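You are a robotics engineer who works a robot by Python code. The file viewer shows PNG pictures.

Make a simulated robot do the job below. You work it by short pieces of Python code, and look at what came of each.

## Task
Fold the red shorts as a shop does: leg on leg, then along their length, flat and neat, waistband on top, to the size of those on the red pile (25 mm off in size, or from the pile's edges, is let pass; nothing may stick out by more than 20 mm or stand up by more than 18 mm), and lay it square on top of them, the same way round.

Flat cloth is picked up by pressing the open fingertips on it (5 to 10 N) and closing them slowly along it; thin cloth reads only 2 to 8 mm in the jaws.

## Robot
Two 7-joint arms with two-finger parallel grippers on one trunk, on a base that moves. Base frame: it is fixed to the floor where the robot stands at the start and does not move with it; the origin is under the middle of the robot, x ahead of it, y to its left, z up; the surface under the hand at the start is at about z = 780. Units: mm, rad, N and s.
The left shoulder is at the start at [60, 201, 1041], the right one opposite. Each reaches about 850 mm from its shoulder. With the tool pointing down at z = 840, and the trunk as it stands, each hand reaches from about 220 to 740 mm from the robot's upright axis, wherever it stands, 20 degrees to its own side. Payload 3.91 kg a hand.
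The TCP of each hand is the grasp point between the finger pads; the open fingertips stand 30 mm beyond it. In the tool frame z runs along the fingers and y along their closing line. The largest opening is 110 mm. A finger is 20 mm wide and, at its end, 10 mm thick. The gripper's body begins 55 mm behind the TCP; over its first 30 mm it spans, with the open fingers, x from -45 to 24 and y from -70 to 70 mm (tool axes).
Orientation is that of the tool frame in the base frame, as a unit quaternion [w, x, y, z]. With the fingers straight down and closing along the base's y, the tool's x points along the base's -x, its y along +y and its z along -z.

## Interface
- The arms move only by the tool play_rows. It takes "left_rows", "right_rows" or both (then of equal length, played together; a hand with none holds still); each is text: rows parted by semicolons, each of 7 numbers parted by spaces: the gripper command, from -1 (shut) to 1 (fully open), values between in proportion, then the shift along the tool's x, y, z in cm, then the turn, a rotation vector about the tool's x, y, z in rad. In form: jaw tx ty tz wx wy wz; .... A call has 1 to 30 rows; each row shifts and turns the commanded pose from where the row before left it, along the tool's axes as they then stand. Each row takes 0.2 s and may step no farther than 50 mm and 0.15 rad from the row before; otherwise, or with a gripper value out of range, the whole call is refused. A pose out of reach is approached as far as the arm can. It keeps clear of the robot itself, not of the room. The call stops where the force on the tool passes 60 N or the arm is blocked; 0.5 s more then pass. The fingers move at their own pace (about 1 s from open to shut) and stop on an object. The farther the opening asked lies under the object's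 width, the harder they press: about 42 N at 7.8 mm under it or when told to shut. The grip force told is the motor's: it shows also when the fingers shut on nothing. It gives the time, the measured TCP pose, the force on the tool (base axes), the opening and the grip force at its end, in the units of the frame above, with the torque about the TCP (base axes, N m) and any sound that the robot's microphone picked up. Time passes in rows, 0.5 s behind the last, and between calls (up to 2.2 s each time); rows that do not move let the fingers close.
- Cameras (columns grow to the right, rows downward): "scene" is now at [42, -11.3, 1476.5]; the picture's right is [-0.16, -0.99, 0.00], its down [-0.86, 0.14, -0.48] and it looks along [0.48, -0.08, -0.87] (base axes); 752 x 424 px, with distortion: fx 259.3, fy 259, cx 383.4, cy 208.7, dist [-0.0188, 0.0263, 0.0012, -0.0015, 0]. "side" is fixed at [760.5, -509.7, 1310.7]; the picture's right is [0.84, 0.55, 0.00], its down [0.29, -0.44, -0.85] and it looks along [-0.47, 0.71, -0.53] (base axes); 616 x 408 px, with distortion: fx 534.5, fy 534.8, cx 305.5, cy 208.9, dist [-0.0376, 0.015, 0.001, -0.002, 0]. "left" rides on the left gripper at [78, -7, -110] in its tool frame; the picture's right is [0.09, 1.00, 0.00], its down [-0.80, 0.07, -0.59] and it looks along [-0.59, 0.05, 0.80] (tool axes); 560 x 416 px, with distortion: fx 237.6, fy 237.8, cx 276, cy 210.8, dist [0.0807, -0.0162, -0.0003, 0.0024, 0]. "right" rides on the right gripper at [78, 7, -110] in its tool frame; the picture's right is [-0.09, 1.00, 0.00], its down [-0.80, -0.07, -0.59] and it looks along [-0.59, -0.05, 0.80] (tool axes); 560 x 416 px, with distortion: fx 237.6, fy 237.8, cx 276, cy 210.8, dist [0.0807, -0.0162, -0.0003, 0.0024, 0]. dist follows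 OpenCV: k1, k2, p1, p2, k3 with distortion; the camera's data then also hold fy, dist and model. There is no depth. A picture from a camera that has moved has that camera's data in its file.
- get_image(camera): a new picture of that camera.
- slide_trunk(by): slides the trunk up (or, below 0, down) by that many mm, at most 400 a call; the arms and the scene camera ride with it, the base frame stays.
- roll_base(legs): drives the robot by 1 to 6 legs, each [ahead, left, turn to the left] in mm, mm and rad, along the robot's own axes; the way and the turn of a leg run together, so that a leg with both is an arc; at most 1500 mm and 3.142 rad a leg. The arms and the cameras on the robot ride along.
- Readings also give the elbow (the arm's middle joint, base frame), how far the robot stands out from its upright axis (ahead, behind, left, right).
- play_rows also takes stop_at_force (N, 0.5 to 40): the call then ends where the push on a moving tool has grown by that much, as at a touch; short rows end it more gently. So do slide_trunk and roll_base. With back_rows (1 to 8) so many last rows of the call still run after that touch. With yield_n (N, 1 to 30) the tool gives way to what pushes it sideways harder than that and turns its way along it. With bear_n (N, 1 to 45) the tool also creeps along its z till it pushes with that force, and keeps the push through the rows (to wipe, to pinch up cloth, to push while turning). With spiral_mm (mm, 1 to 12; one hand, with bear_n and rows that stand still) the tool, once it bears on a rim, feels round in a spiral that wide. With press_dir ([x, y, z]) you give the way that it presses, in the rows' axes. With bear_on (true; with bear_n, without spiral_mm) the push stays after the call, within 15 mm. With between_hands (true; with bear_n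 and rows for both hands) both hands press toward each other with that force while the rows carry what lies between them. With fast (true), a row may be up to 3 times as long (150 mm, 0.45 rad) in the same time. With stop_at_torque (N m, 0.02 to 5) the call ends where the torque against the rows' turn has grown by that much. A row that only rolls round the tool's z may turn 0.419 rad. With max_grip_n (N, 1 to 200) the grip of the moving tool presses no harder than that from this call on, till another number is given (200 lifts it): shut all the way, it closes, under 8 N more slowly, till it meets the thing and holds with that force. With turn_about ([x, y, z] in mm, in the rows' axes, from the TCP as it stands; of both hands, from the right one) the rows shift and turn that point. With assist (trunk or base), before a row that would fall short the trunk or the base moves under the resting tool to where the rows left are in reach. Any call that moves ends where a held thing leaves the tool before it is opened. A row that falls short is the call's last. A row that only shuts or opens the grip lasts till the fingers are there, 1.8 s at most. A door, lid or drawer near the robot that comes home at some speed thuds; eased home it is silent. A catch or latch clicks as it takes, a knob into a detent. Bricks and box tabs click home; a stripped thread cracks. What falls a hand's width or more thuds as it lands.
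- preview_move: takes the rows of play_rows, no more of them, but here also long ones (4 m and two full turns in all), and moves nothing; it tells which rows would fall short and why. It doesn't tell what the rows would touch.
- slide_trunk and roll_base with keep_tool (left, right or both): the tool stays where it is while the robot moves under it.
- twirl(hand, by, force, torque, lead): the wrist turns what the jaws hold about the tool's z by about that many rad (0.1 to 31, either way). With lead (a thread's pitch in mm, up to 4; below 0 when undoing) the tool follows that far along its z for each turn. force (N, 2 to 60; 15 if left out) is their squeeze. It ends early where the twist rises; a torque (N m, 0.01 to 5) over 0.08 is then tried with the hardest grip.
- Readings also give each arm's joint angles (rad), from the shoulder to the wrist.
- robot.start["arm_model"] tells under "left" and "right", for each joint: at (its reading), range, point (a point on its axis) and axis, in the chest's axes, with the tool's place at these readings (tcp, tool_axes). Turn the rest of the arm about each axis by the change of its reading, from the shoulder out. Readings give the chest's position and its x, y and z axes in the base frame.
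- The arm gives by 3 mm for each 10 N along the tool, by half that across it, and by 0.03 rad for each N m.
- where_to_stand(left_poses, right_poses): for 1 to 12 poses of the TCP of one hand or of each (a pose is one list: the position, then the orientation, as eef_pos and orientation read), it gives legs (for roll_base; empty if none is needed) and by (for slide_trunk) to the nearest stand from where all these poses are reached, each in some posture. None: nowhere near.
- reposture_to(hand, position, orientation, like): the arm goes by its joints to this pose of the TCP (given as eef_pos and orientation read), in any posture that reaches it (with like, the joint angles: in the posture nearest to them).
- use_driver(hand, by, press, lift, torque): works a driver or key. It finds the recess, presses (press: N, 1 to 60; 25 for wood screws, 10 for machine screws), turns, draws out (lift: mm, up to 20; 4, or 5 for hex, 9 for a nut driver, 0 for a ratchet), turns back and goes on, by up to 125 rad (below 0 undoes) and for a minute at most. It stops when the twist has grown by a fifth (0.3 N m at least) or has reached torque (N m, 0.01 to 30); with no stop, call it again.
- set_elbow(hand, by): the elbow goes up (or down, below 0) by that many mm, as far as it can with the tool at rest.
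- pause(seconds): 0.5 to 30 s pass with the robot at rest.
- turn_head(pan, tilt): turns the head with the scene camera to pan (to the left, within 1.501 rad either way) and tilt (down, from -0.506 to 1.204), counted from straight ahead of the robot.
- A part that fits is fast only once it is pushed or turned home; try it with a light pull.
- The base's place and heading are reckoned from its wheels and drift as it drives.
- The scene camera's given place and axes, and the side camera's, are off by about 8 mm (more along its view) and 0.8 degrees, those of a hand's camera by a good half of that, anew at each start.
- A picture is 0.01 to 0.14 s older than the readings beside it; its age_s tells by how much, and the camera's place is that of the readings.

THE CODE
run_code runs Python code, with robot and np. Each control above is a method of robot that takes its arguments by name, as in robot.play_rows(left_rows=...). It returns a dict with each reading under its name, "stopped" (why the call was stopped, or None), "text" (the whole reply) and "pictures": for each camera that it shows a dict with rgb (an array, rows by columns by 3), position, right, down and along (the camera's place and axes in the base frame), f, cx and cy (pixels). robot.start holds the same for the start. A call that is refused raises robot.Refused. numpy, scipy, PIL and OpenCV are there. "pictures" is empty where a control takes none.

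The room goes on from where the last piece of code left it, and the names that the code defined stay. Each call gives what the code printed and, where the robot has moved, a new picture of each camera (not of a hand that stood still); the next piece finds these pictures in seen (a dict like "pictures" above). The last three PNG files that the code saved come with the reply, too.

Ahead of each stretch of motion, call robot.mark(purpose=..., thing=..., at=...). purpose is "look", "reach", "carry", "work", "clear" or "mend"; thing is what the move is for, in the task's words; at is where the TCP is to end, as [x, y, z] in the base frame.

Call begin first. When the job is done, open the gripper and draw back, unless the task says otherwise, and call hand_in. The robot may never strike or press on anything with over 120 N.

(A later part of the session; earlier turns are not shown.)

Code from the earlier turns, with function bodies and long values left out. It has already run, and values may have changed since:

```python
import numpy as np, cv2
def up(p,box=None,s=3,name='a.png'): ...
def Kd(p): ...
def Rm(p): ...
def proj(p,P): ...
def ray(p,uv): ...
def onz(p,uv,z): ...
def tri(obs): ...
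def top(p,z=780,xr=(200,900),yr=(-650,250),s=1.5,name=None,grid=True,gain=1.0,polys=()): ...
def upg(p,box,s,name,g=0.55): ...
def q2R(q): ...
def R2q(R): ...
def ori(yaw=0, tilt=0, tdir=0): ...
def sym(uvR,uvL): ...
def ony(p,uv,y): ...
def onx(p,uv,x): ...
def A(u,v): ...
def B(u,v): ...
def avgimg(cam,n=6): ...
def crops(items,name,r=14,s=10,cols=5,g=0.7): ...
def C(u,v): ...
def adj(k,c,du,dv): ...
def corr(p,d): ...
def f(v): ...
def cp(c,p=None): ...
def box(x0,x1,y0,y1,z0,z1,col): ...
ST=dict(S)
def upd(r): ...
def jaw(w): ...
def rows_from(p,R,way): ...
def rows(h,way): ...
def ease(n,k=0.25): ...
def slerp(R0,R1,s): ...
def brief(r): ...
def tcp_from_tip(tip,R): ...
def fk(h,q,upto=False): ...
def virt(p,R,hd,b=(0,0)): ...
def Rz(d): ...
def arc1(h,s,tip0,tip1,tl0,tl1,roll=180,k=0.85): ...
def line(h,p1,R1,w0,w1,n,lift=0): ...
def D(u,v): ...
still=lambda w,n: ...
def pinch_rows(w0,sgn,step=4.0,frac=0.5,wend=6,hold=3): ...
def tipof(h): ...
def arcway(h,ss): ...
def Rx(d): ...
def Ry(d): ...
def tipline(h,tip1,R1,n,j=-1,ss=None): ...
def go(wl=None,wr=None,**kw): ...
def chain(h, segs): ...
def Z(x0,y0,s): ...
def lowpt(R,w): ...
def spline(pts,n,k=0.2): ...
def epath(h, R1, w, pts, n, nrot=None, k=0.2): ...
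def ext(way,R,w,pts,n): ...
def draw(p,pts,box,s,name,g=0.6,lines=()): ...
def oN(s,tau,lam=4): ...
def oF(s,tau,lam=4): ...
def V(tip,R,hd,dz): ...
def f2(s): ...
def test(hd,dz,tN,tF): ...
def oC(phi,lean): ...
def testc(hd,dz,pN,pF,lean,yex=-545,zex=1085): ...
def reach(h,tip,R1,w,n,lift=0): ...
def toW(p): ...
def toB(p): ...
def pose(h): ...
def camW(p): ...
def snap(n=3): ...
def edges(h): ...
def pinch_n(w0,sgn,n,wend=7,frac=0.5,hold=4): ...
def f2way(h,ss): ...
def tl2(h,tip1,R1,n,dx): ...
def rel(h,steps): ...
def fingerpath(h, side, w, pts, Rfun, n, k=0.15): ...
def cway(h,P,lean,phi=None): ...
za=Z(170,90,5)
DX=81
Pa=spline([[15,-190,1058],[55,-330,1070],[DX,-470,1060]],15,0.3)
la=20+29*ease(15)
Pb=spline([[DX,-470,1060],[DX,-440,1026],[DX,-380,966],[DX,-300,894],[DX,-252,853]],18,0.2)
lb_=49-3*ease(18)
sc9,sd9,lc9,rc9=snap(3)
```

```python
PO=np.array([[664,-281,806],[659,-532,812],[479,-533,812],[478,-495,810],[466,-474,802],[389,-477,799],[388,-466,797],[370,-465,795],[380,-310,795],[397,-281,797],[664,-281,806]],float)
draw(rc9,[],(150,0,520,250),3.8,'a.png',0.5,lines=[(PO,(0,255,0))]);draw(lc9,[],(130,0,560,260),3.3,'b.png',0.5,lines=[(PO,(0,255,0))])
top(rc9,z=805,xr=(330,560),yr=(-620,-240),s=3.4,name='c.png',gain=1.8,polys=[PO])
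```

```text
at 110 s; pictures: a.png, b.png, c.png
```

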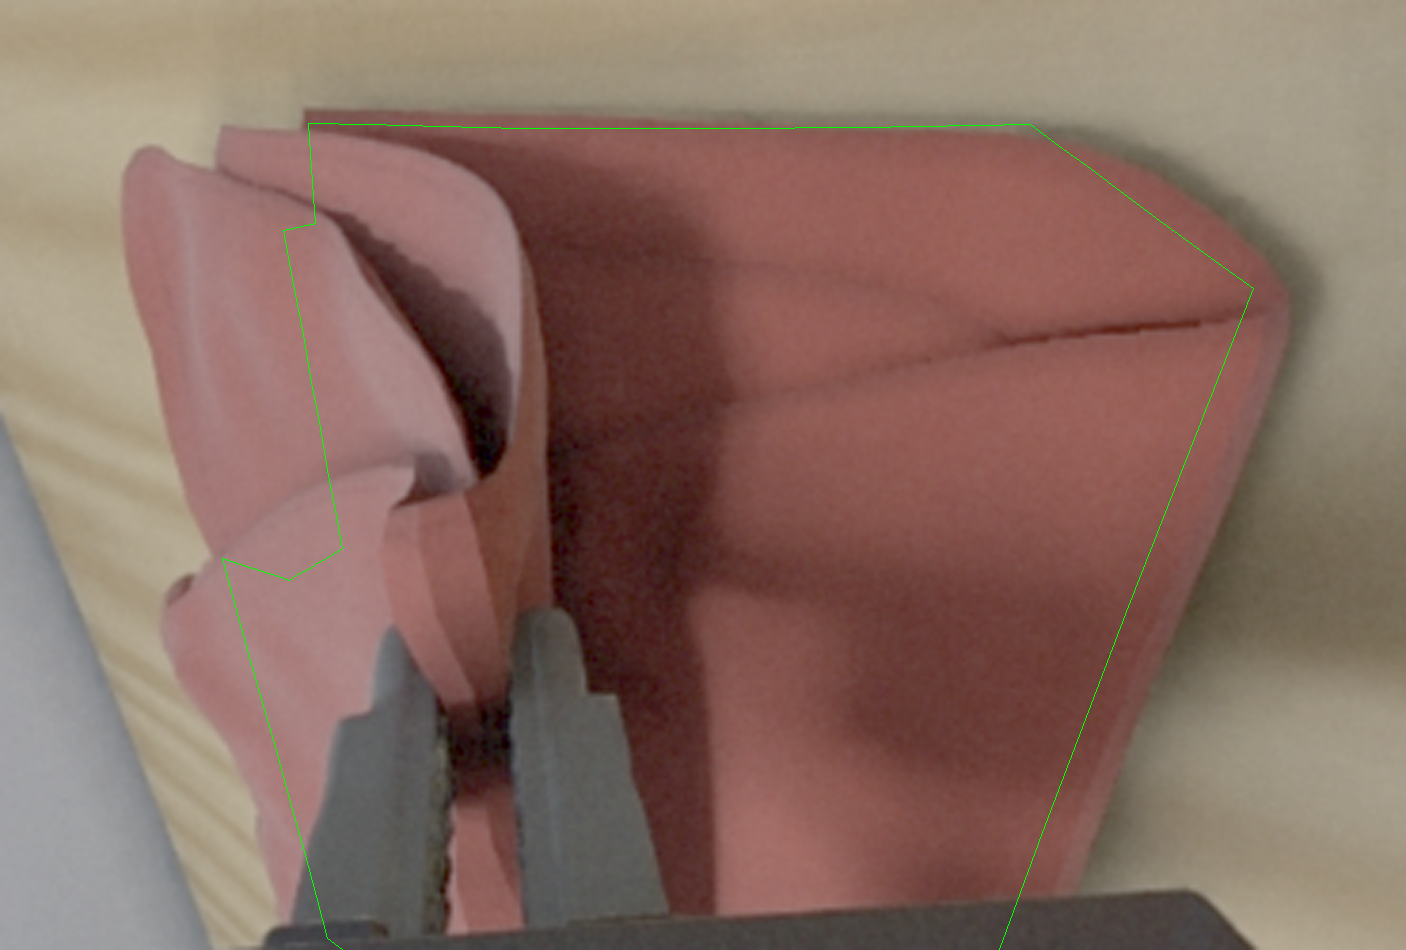

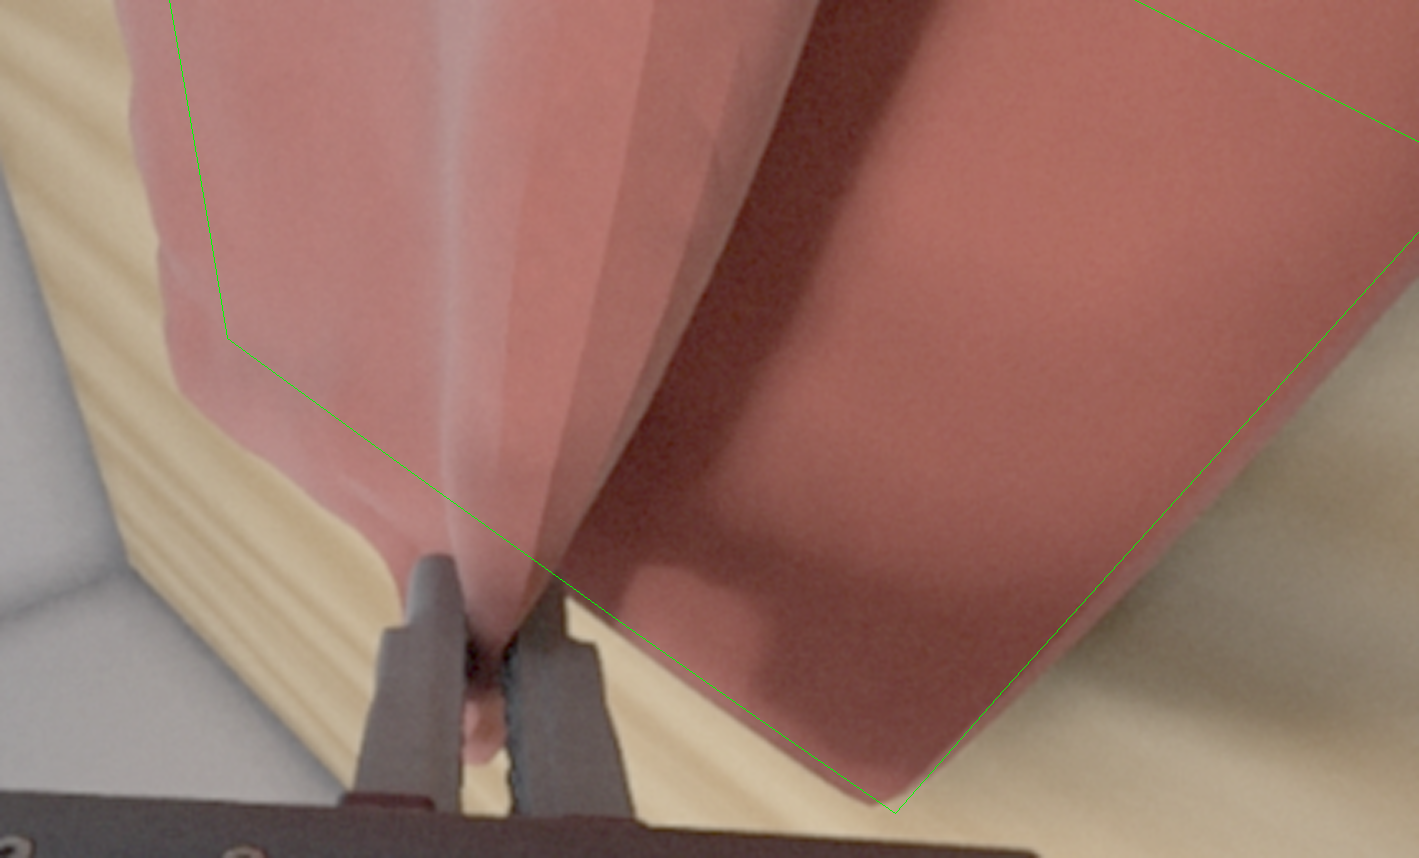

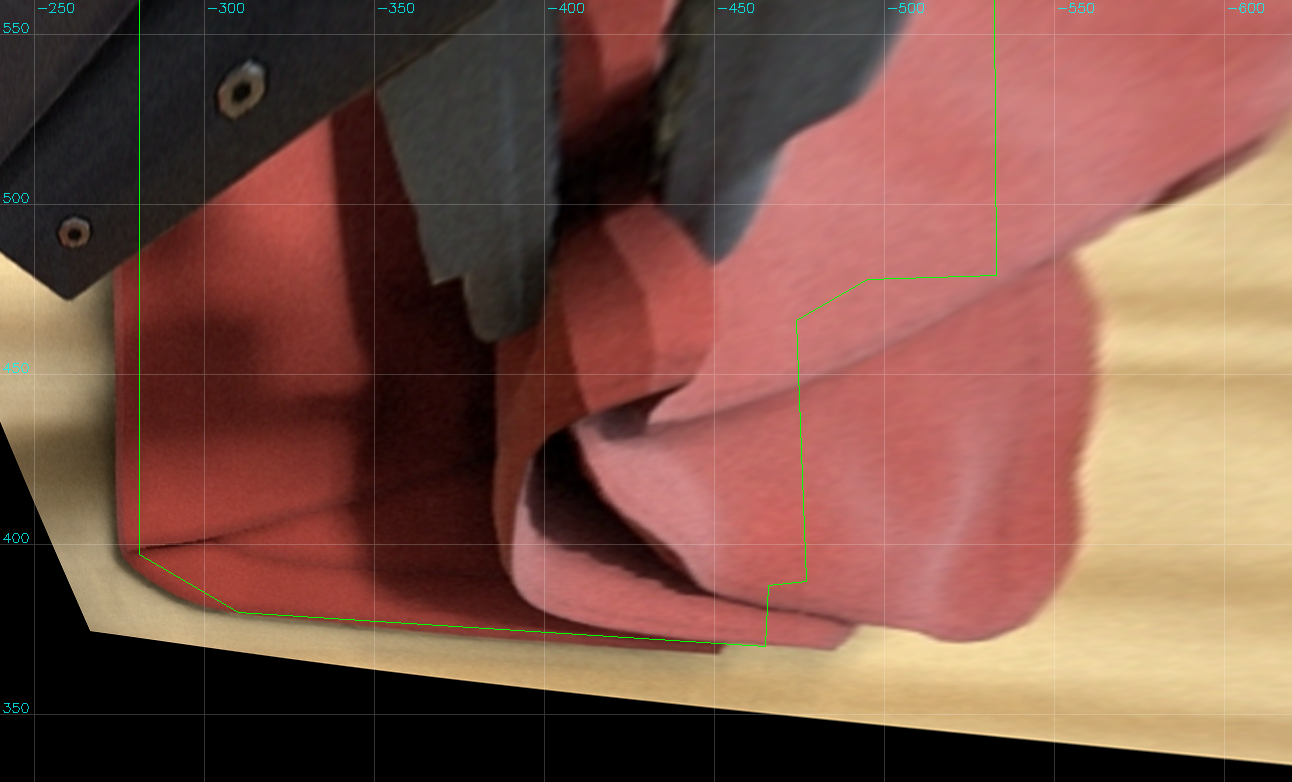

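```python
Pc=spline([[DX,-252,853],[DX-3,-232,834],[DX-4,-211,823]],7,0.3);lc_=46+2*ease(7)
r=go(cway('left',Pc,lc_),cway('right',Pc,lc_))
sc9,sd9,lc9,rc9=snap(3)
draw(rc9,[],(130,0,500,250),3.8,'a.png',0.5,lines=[(PO,(0,255,0))]);draw(lc9,[],(100,0,530,260),3.3,'b.png',0.5,lines=[(PO,(0,255,0))])
top(sc9,z=818,xr=(300,750),yr=(-650,-200),s=2.4,name='c.png',polys=[PO])
```

```text
t 111.5 stopped None
left [637.0, -281.4, 843.0] [0.102, -0.055, 0.908, -0.404] F [0.4, -1.4, -0.4] w 7.8 g 33.3 q [0.688, 1.157, 0.536, 1.454, 0.026, -0.009, 0.136]
right [451.4, -281.8, 843.4] [0.005, -0.016, 0.914, -0.405] F [0.5, -1.2, -0.1] w 9.5 g 34.8 q [-0.517, 1.663, 0.529, 1.037, -1.747, 1.539, 0.768]
  | left joints allow a turn about the tool's z of: [5.934, -5.585]
  | right joints allow a turn about the tool's z of: [2.269, -3.665]
  | robot x, y, heading: [-1.5, 0.4, -0.784]
tips [ 631.9 -321.4  823.4] [ 440.1 -316.8  823.2]
at 111 s; pictures: scene, right, left, side, a.png, b.png, c.png
```

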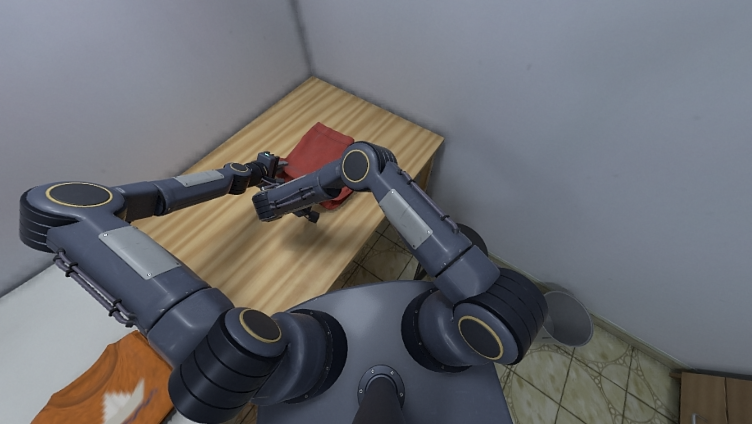

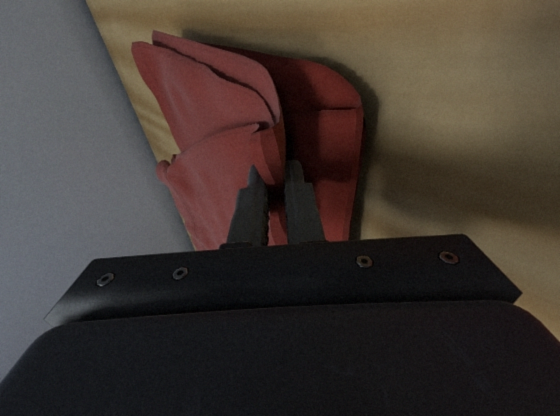

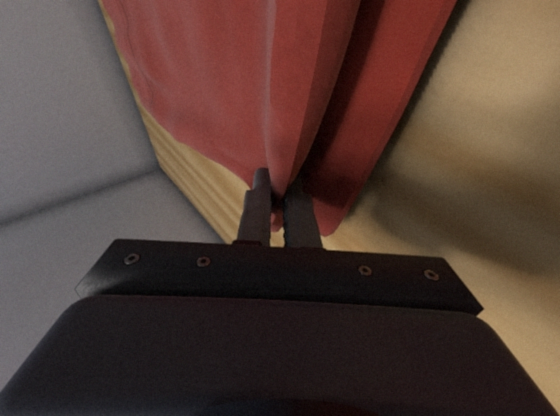

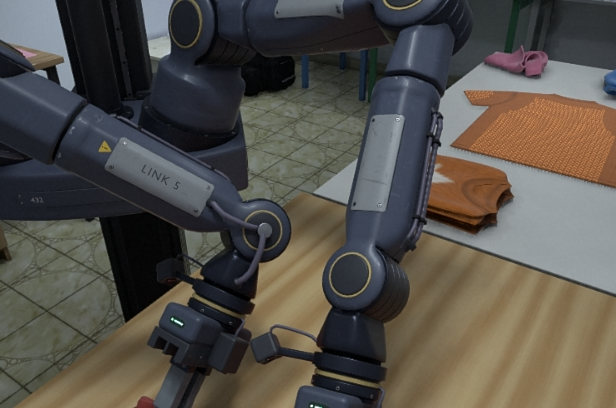

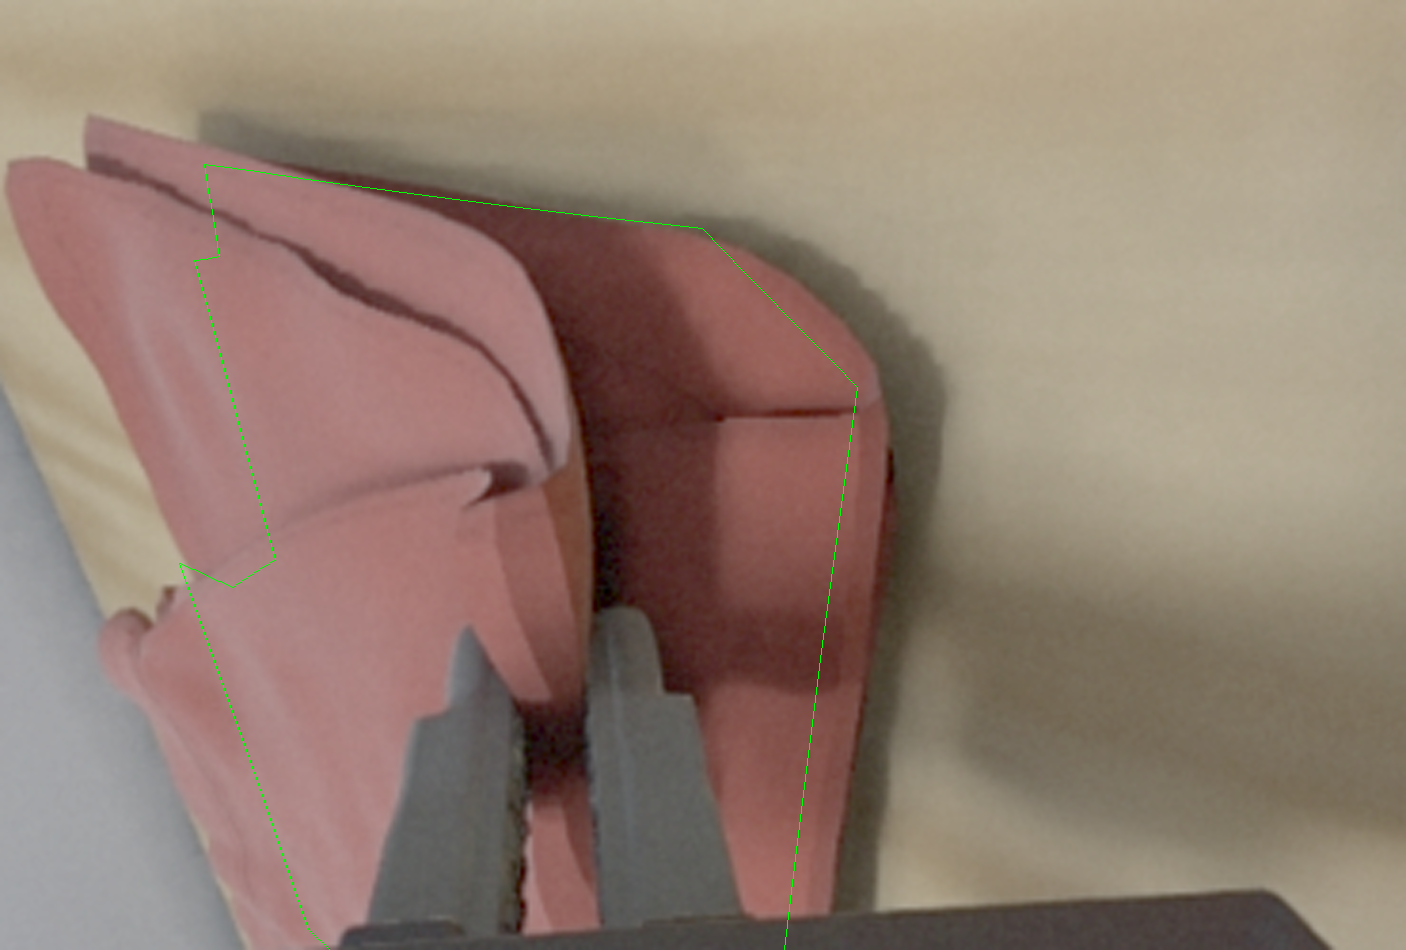

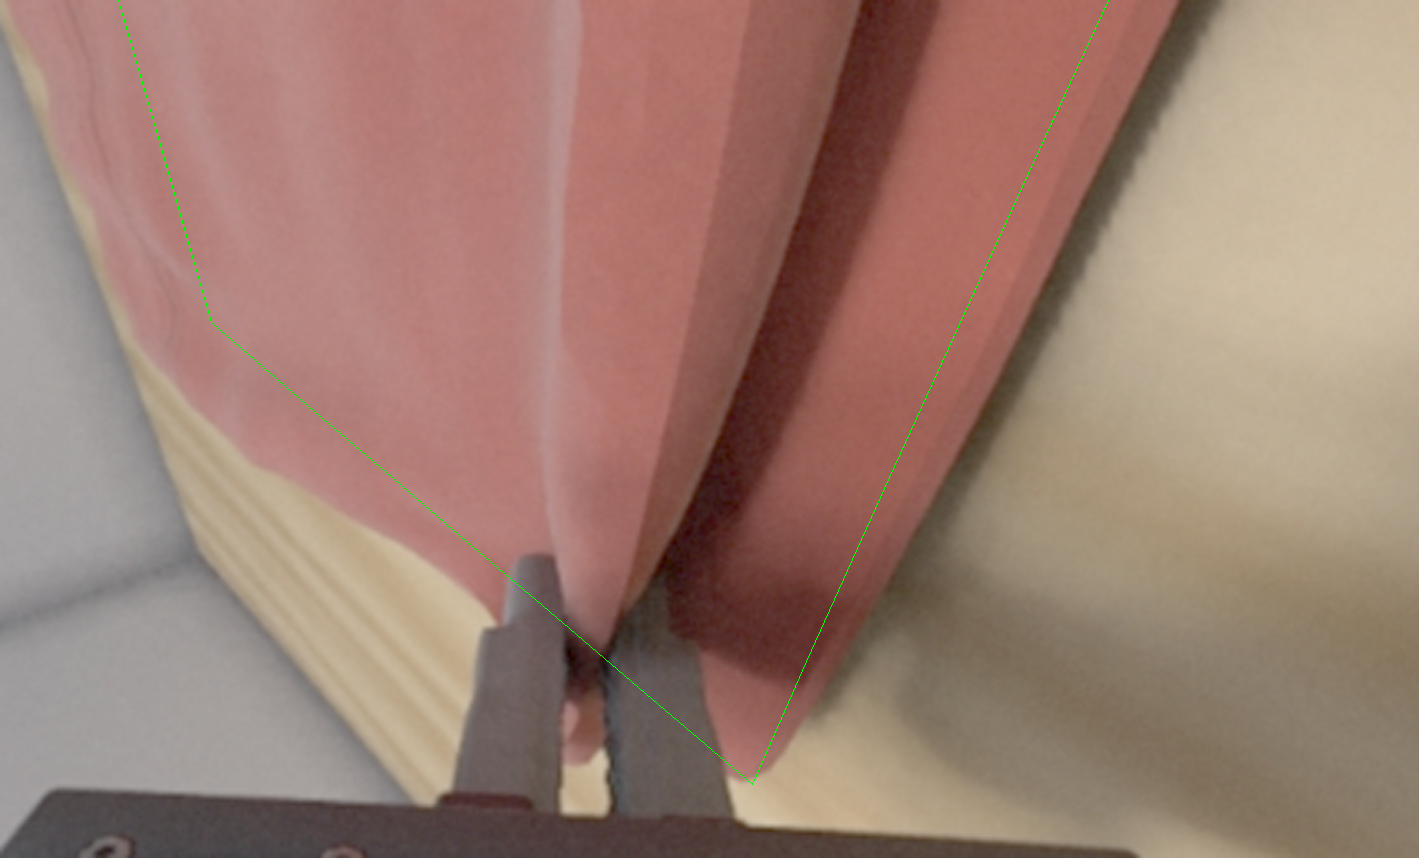

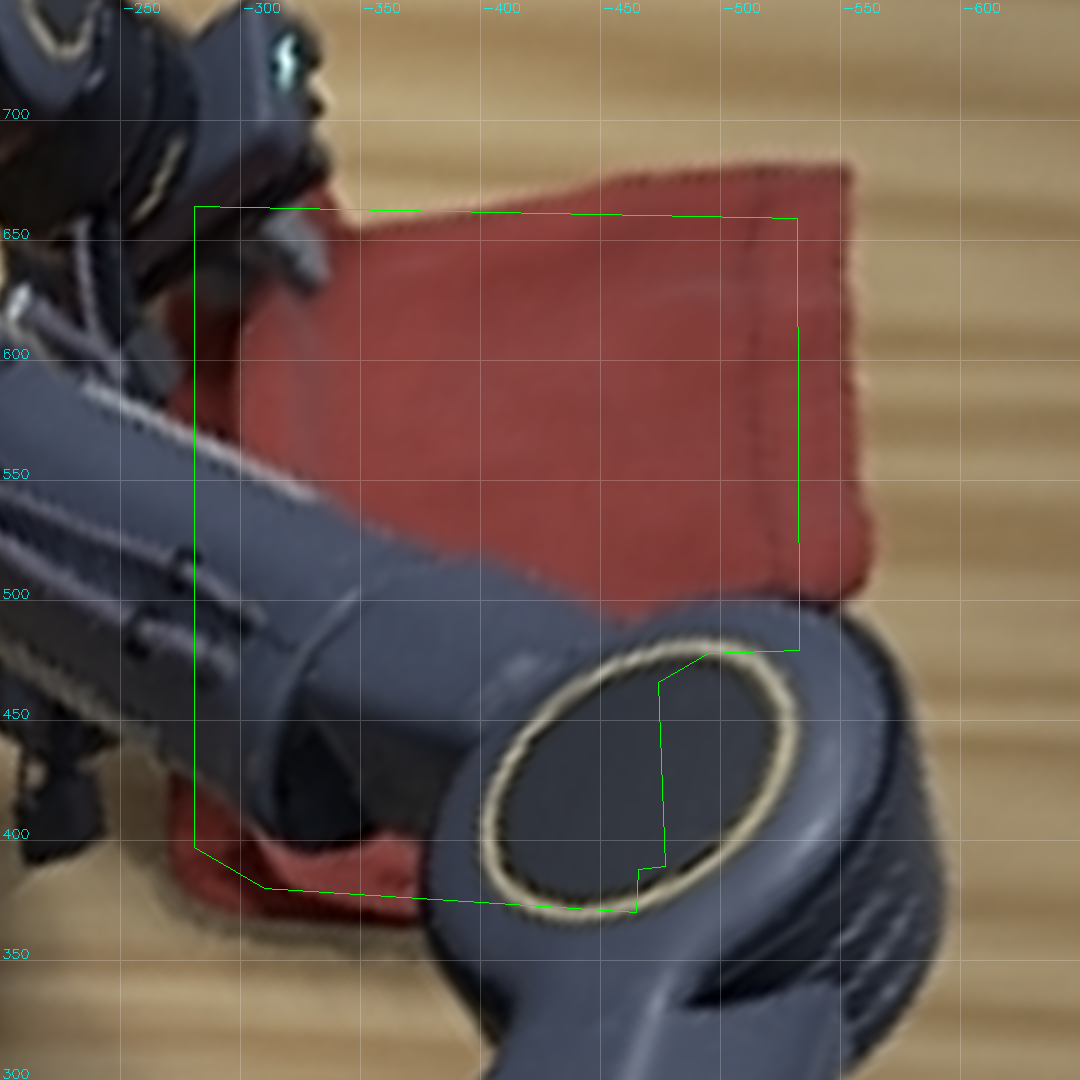

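```python
print([onz(rc9,[130+90/3.8,118/3.8],z)[0].round() for z in(805,812,820)],[onz(rc9,[130+10/3.8,165/3.8],z)[0].round() for z in(812,820,828)])
r=go(rel('left',[([0,3.5,-0.5],None),([0,3.5,-0.5],None)]),rel('right',[([0,3.5,-0.5],None),([0,3.5,-0.5],None)]))
robot.mark(purpose='clear',thing='folded red shorts',at=toB([440,-170,930]))
def release(h,end):
    p,R=pose(h);u=R.apply([0,-1,0]);assert u[2]>0
    way=[(p+u*1.5,R,jaw(14)),(p+u*3.5,R,jaw(18)),(p+u*5.5,R,jaw(22)),(p+u*5.5,R,jaw(22))];p=p+u*5.5
    P=spline([p,p+[0,25,2],p+[0,55,8],p+[end[0]*0.4,90,45],p+end],14,0.3);ss=ease(14,0.3)
    return way+[(P[i],slerp(R,oC(12 if h=='left' else 0,35),np.clip((ss[i]-0.4)/0.6,0,1)),jaw(22 if ss[i]<0.4 else 30)) for i in range(14)]
r=go(release('left',np.array([0,120,100.])),release('right',np.array([0,120,100.])))
sc9,sd9,lc9,rc9=snap(3)
top(sc9,z=825,xr=(300,750),yr=(-650,-200),s=2.4,name='c.png',polys=[PO])
```

```text
[array([ 360., -499.,  805.]), array([ 361., -480.,  812.]), array([ 361., -459.,  820.])] [array([ 369., -551.,  812.]), array([ 368., -524.,  820.]), array([ 368., -497.,  828.])]
t 112.2 stopped None
left [636.9, -273.9, 841.6] [0.102, -0.055, 0.908, -0.404] F [0.7, -1.4, -0.1] w 7.8 g 33.3 q [0.71, 1.152, 0.548, 1.47, 0.017, -0.01, 0.127]
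right [451.4, -274.7, 842.9] [0.005, -0.016, 0.914, -0.405] F [0.3, -1.1, -0.4] w 9.5 g 35.1 q [-0.52, 1.674, 0.552, 1.033, -1.759, 1.557, 0.771]
  | left joints allow a turn about the tool's z of: [5.934, -5.585]
  | right joints allow a turn about the tool's z of: [2.269, -3.665]
  | robot x, y, heading: [-1.5, 0.5, -0.784]
tips [ 632.  -313.9  822. ] [ 440.3 -309.7  822.7]
t 116.1 stopped None
left [634.3, -157.8, 946.0] [0.103, -0.046, 0.947, -0.3] F [0.4, 0.0, -0.6] w 29.7 g 0.0 q [0.654, 0.653, 0.311, 1.717, 0.056, 0.234, 0.267]
right [446.8, -158.5, 947.1] [0.008, -0.015, 0.954, -0.3] F [0.0, 0.1, -0.5] w 30.2 g 0.1 q [-0.649, 1.517, 0.775, 1.077, -1.536, 1.684, 0.764]
  | left joints allow a turn about the tool's z of: [4.363, -3.665]
  | right joints allow a turn about the tool's z of: [2.269, -3.665]
  | robot x, y, heading: [-1.5, 0.5, -0.784]
tips [ 632.7 -192.9  922. ] [ 439.3 -188.4  922.5]
at 116 s; pictures: scene, right, left, side, c.png
```

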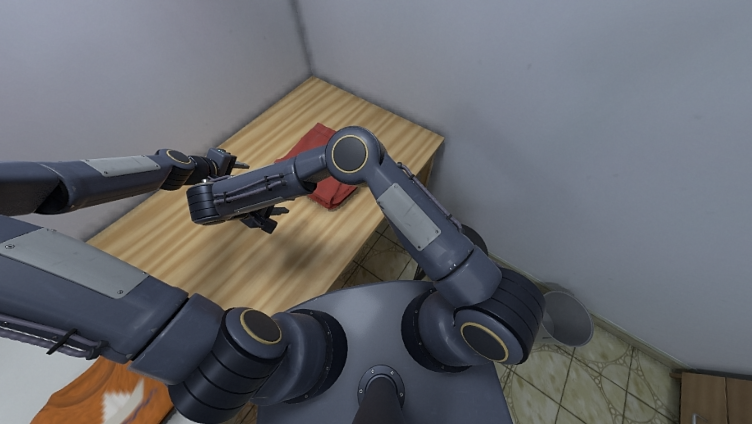

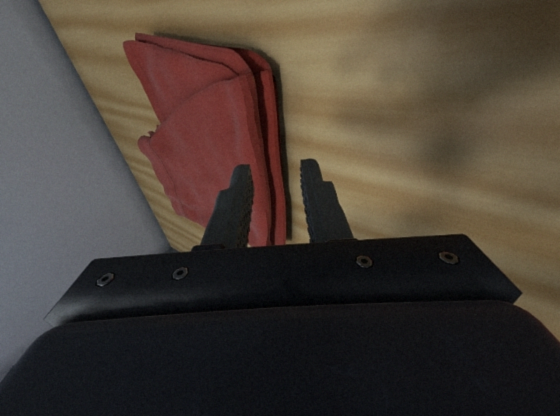

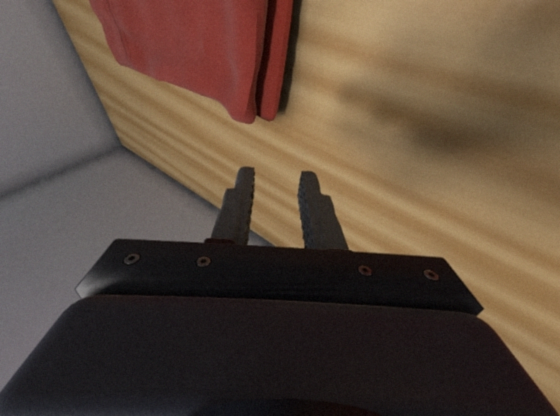

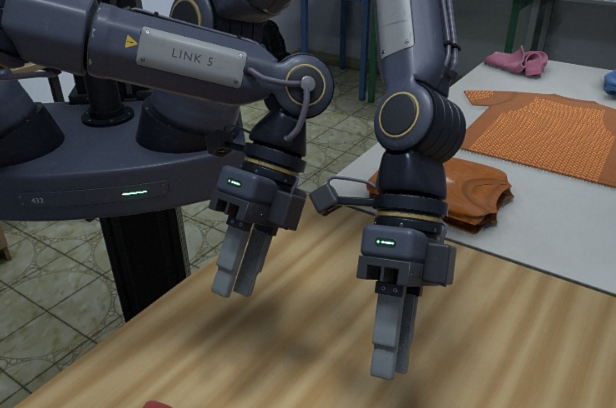

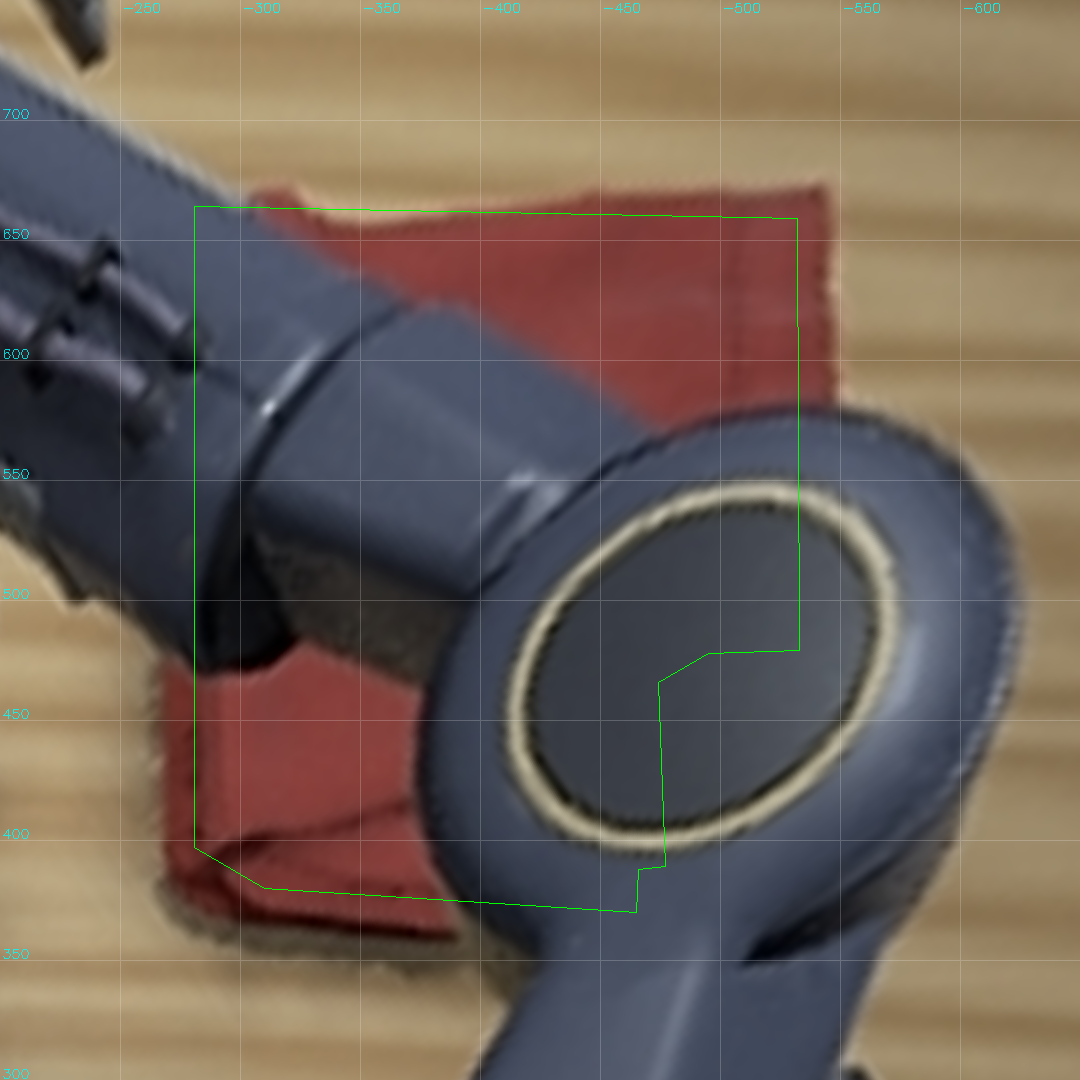

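```python
scC,sdC,lcC,rcC=snap(6)
draw(rcC,[],(110,20,310,260),5.5,'a.png',0.5,lines=[(PO,(0,255,0))]);draw(lcC,[],(70,0,310,140),6,'b.png',0.5,lines=[(PO,(0,255,0))])
print(lcC['position'],rcC['position'],scC['position'],ST['right_elbow'],ST['left_elbow'])
```

```text
[ 525.86255276 -128.90200949 1024.37852846] [ 362.56700747 -102.57924696 1032.72440908] [  14.3619438   -40.65386047 1558.9238629 ] [221.0, -244.0, 1208.0] [449.0, 132.0, 1330.0]
at 116 s; pictures: a.png, b.png
```

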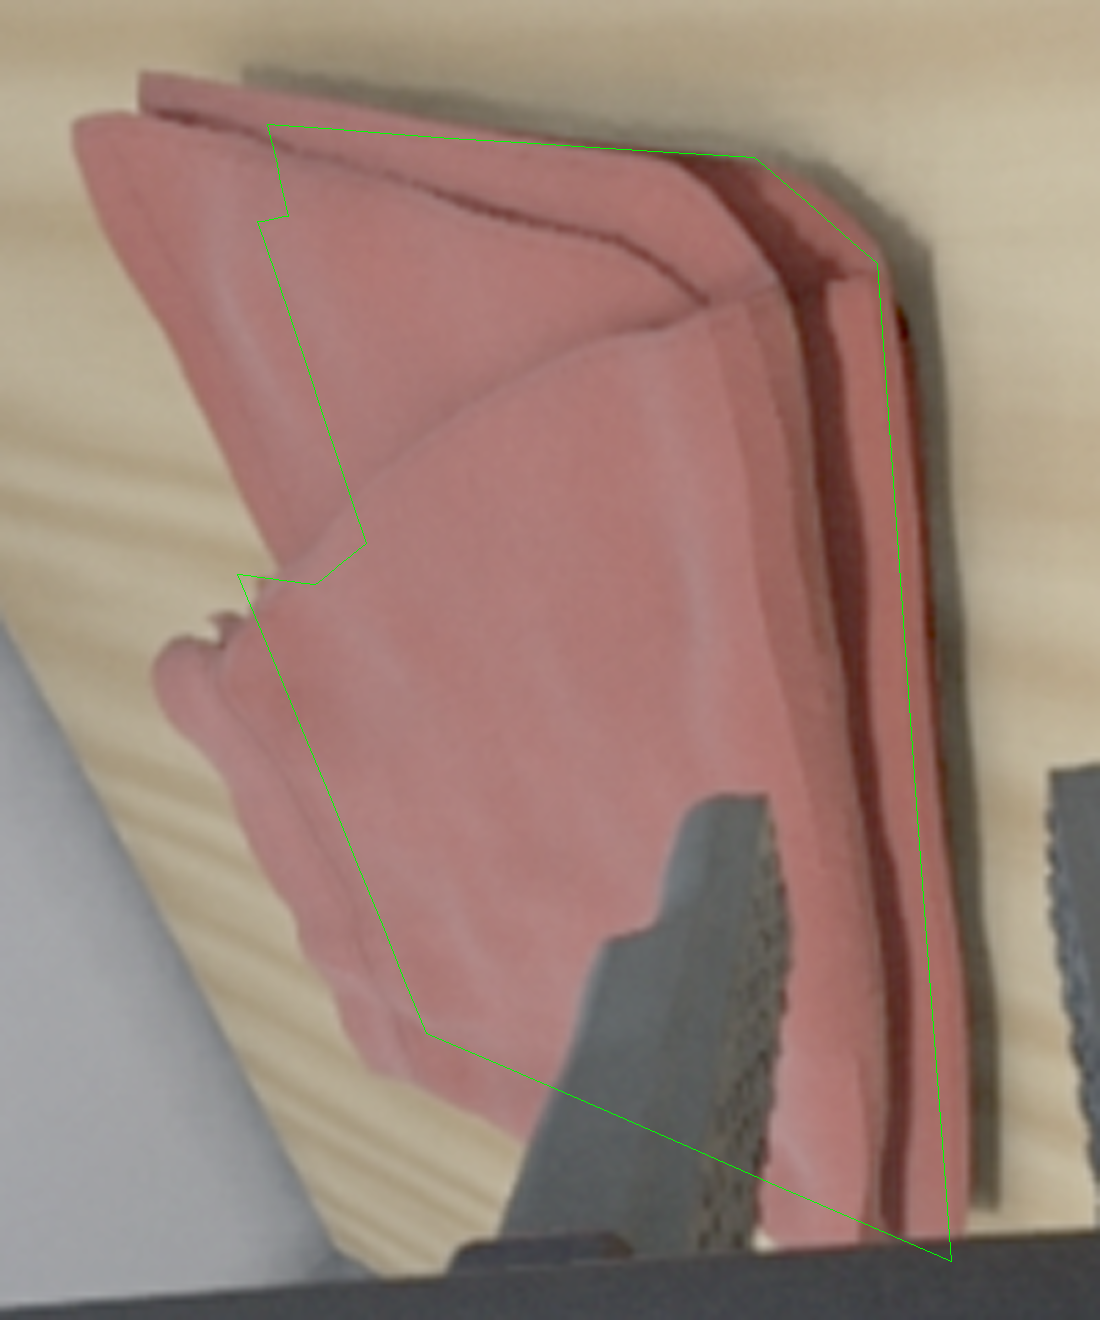

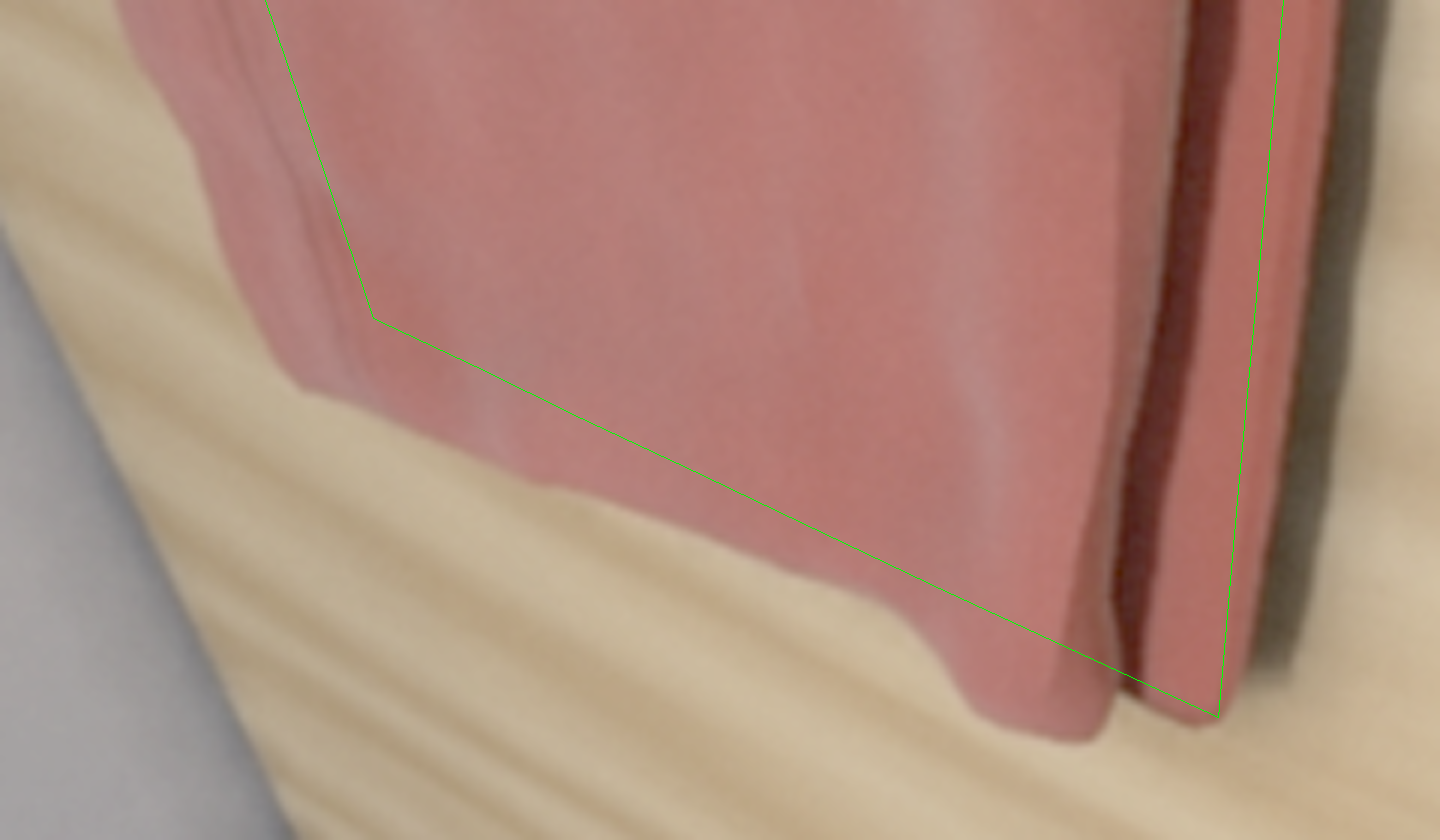

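```python
RV=ori(0,36)
robot.mark(purpose='clear',thing='folded red shorts',at=toB(tcp_from_tip([310,-440,945],RV)))
r=go(None,reach('right',[310,-440,945],RV,110,14,15))
scD,sdD,lcD,rcD=snap(6)
top(scD,z=825,xr=(300,750),yr=(-650,-200),s=2.4,name='c.png',polys=[PO])
draw(rcD,[],(150,60,460,260),4.5,'a.png',0.5,lines=[(PO,(0,255,0))])
print(rcD['position'])
```

```text
t 120.1 stopped None
left [633.9, -157.9, 946.0] [0.104, -0.046, 0.947, -0.3] F [0.5, 0.0, -0.6] w 29.7 g 0.1 q [0.66, 0.654, 0.314, 1.717, 0.056, 0.234, 0.265]
right [307.1, -431.2, 968.2] [0.308, -0.011, 0.951, 0.003] F [-0.1, 0.2, -0.4] w 109.9 g 0.1 q [0.691, 1.049, 1.11, 1.902, -1.574, 0.71, 0.358]
  | right joints allow a turn about the tool's z of: [2.618, -3.316]
  | robot x, y, heading: [-1.5, 0.4, -0.784]
tips [ 632.3 -193.   922.1] [ 309.1 -439.9  943.9]
[ 166.07221823 -431.50299926 1013.23676673]
at 120 s; pictures: scene, right, side, c.png, a.png
```

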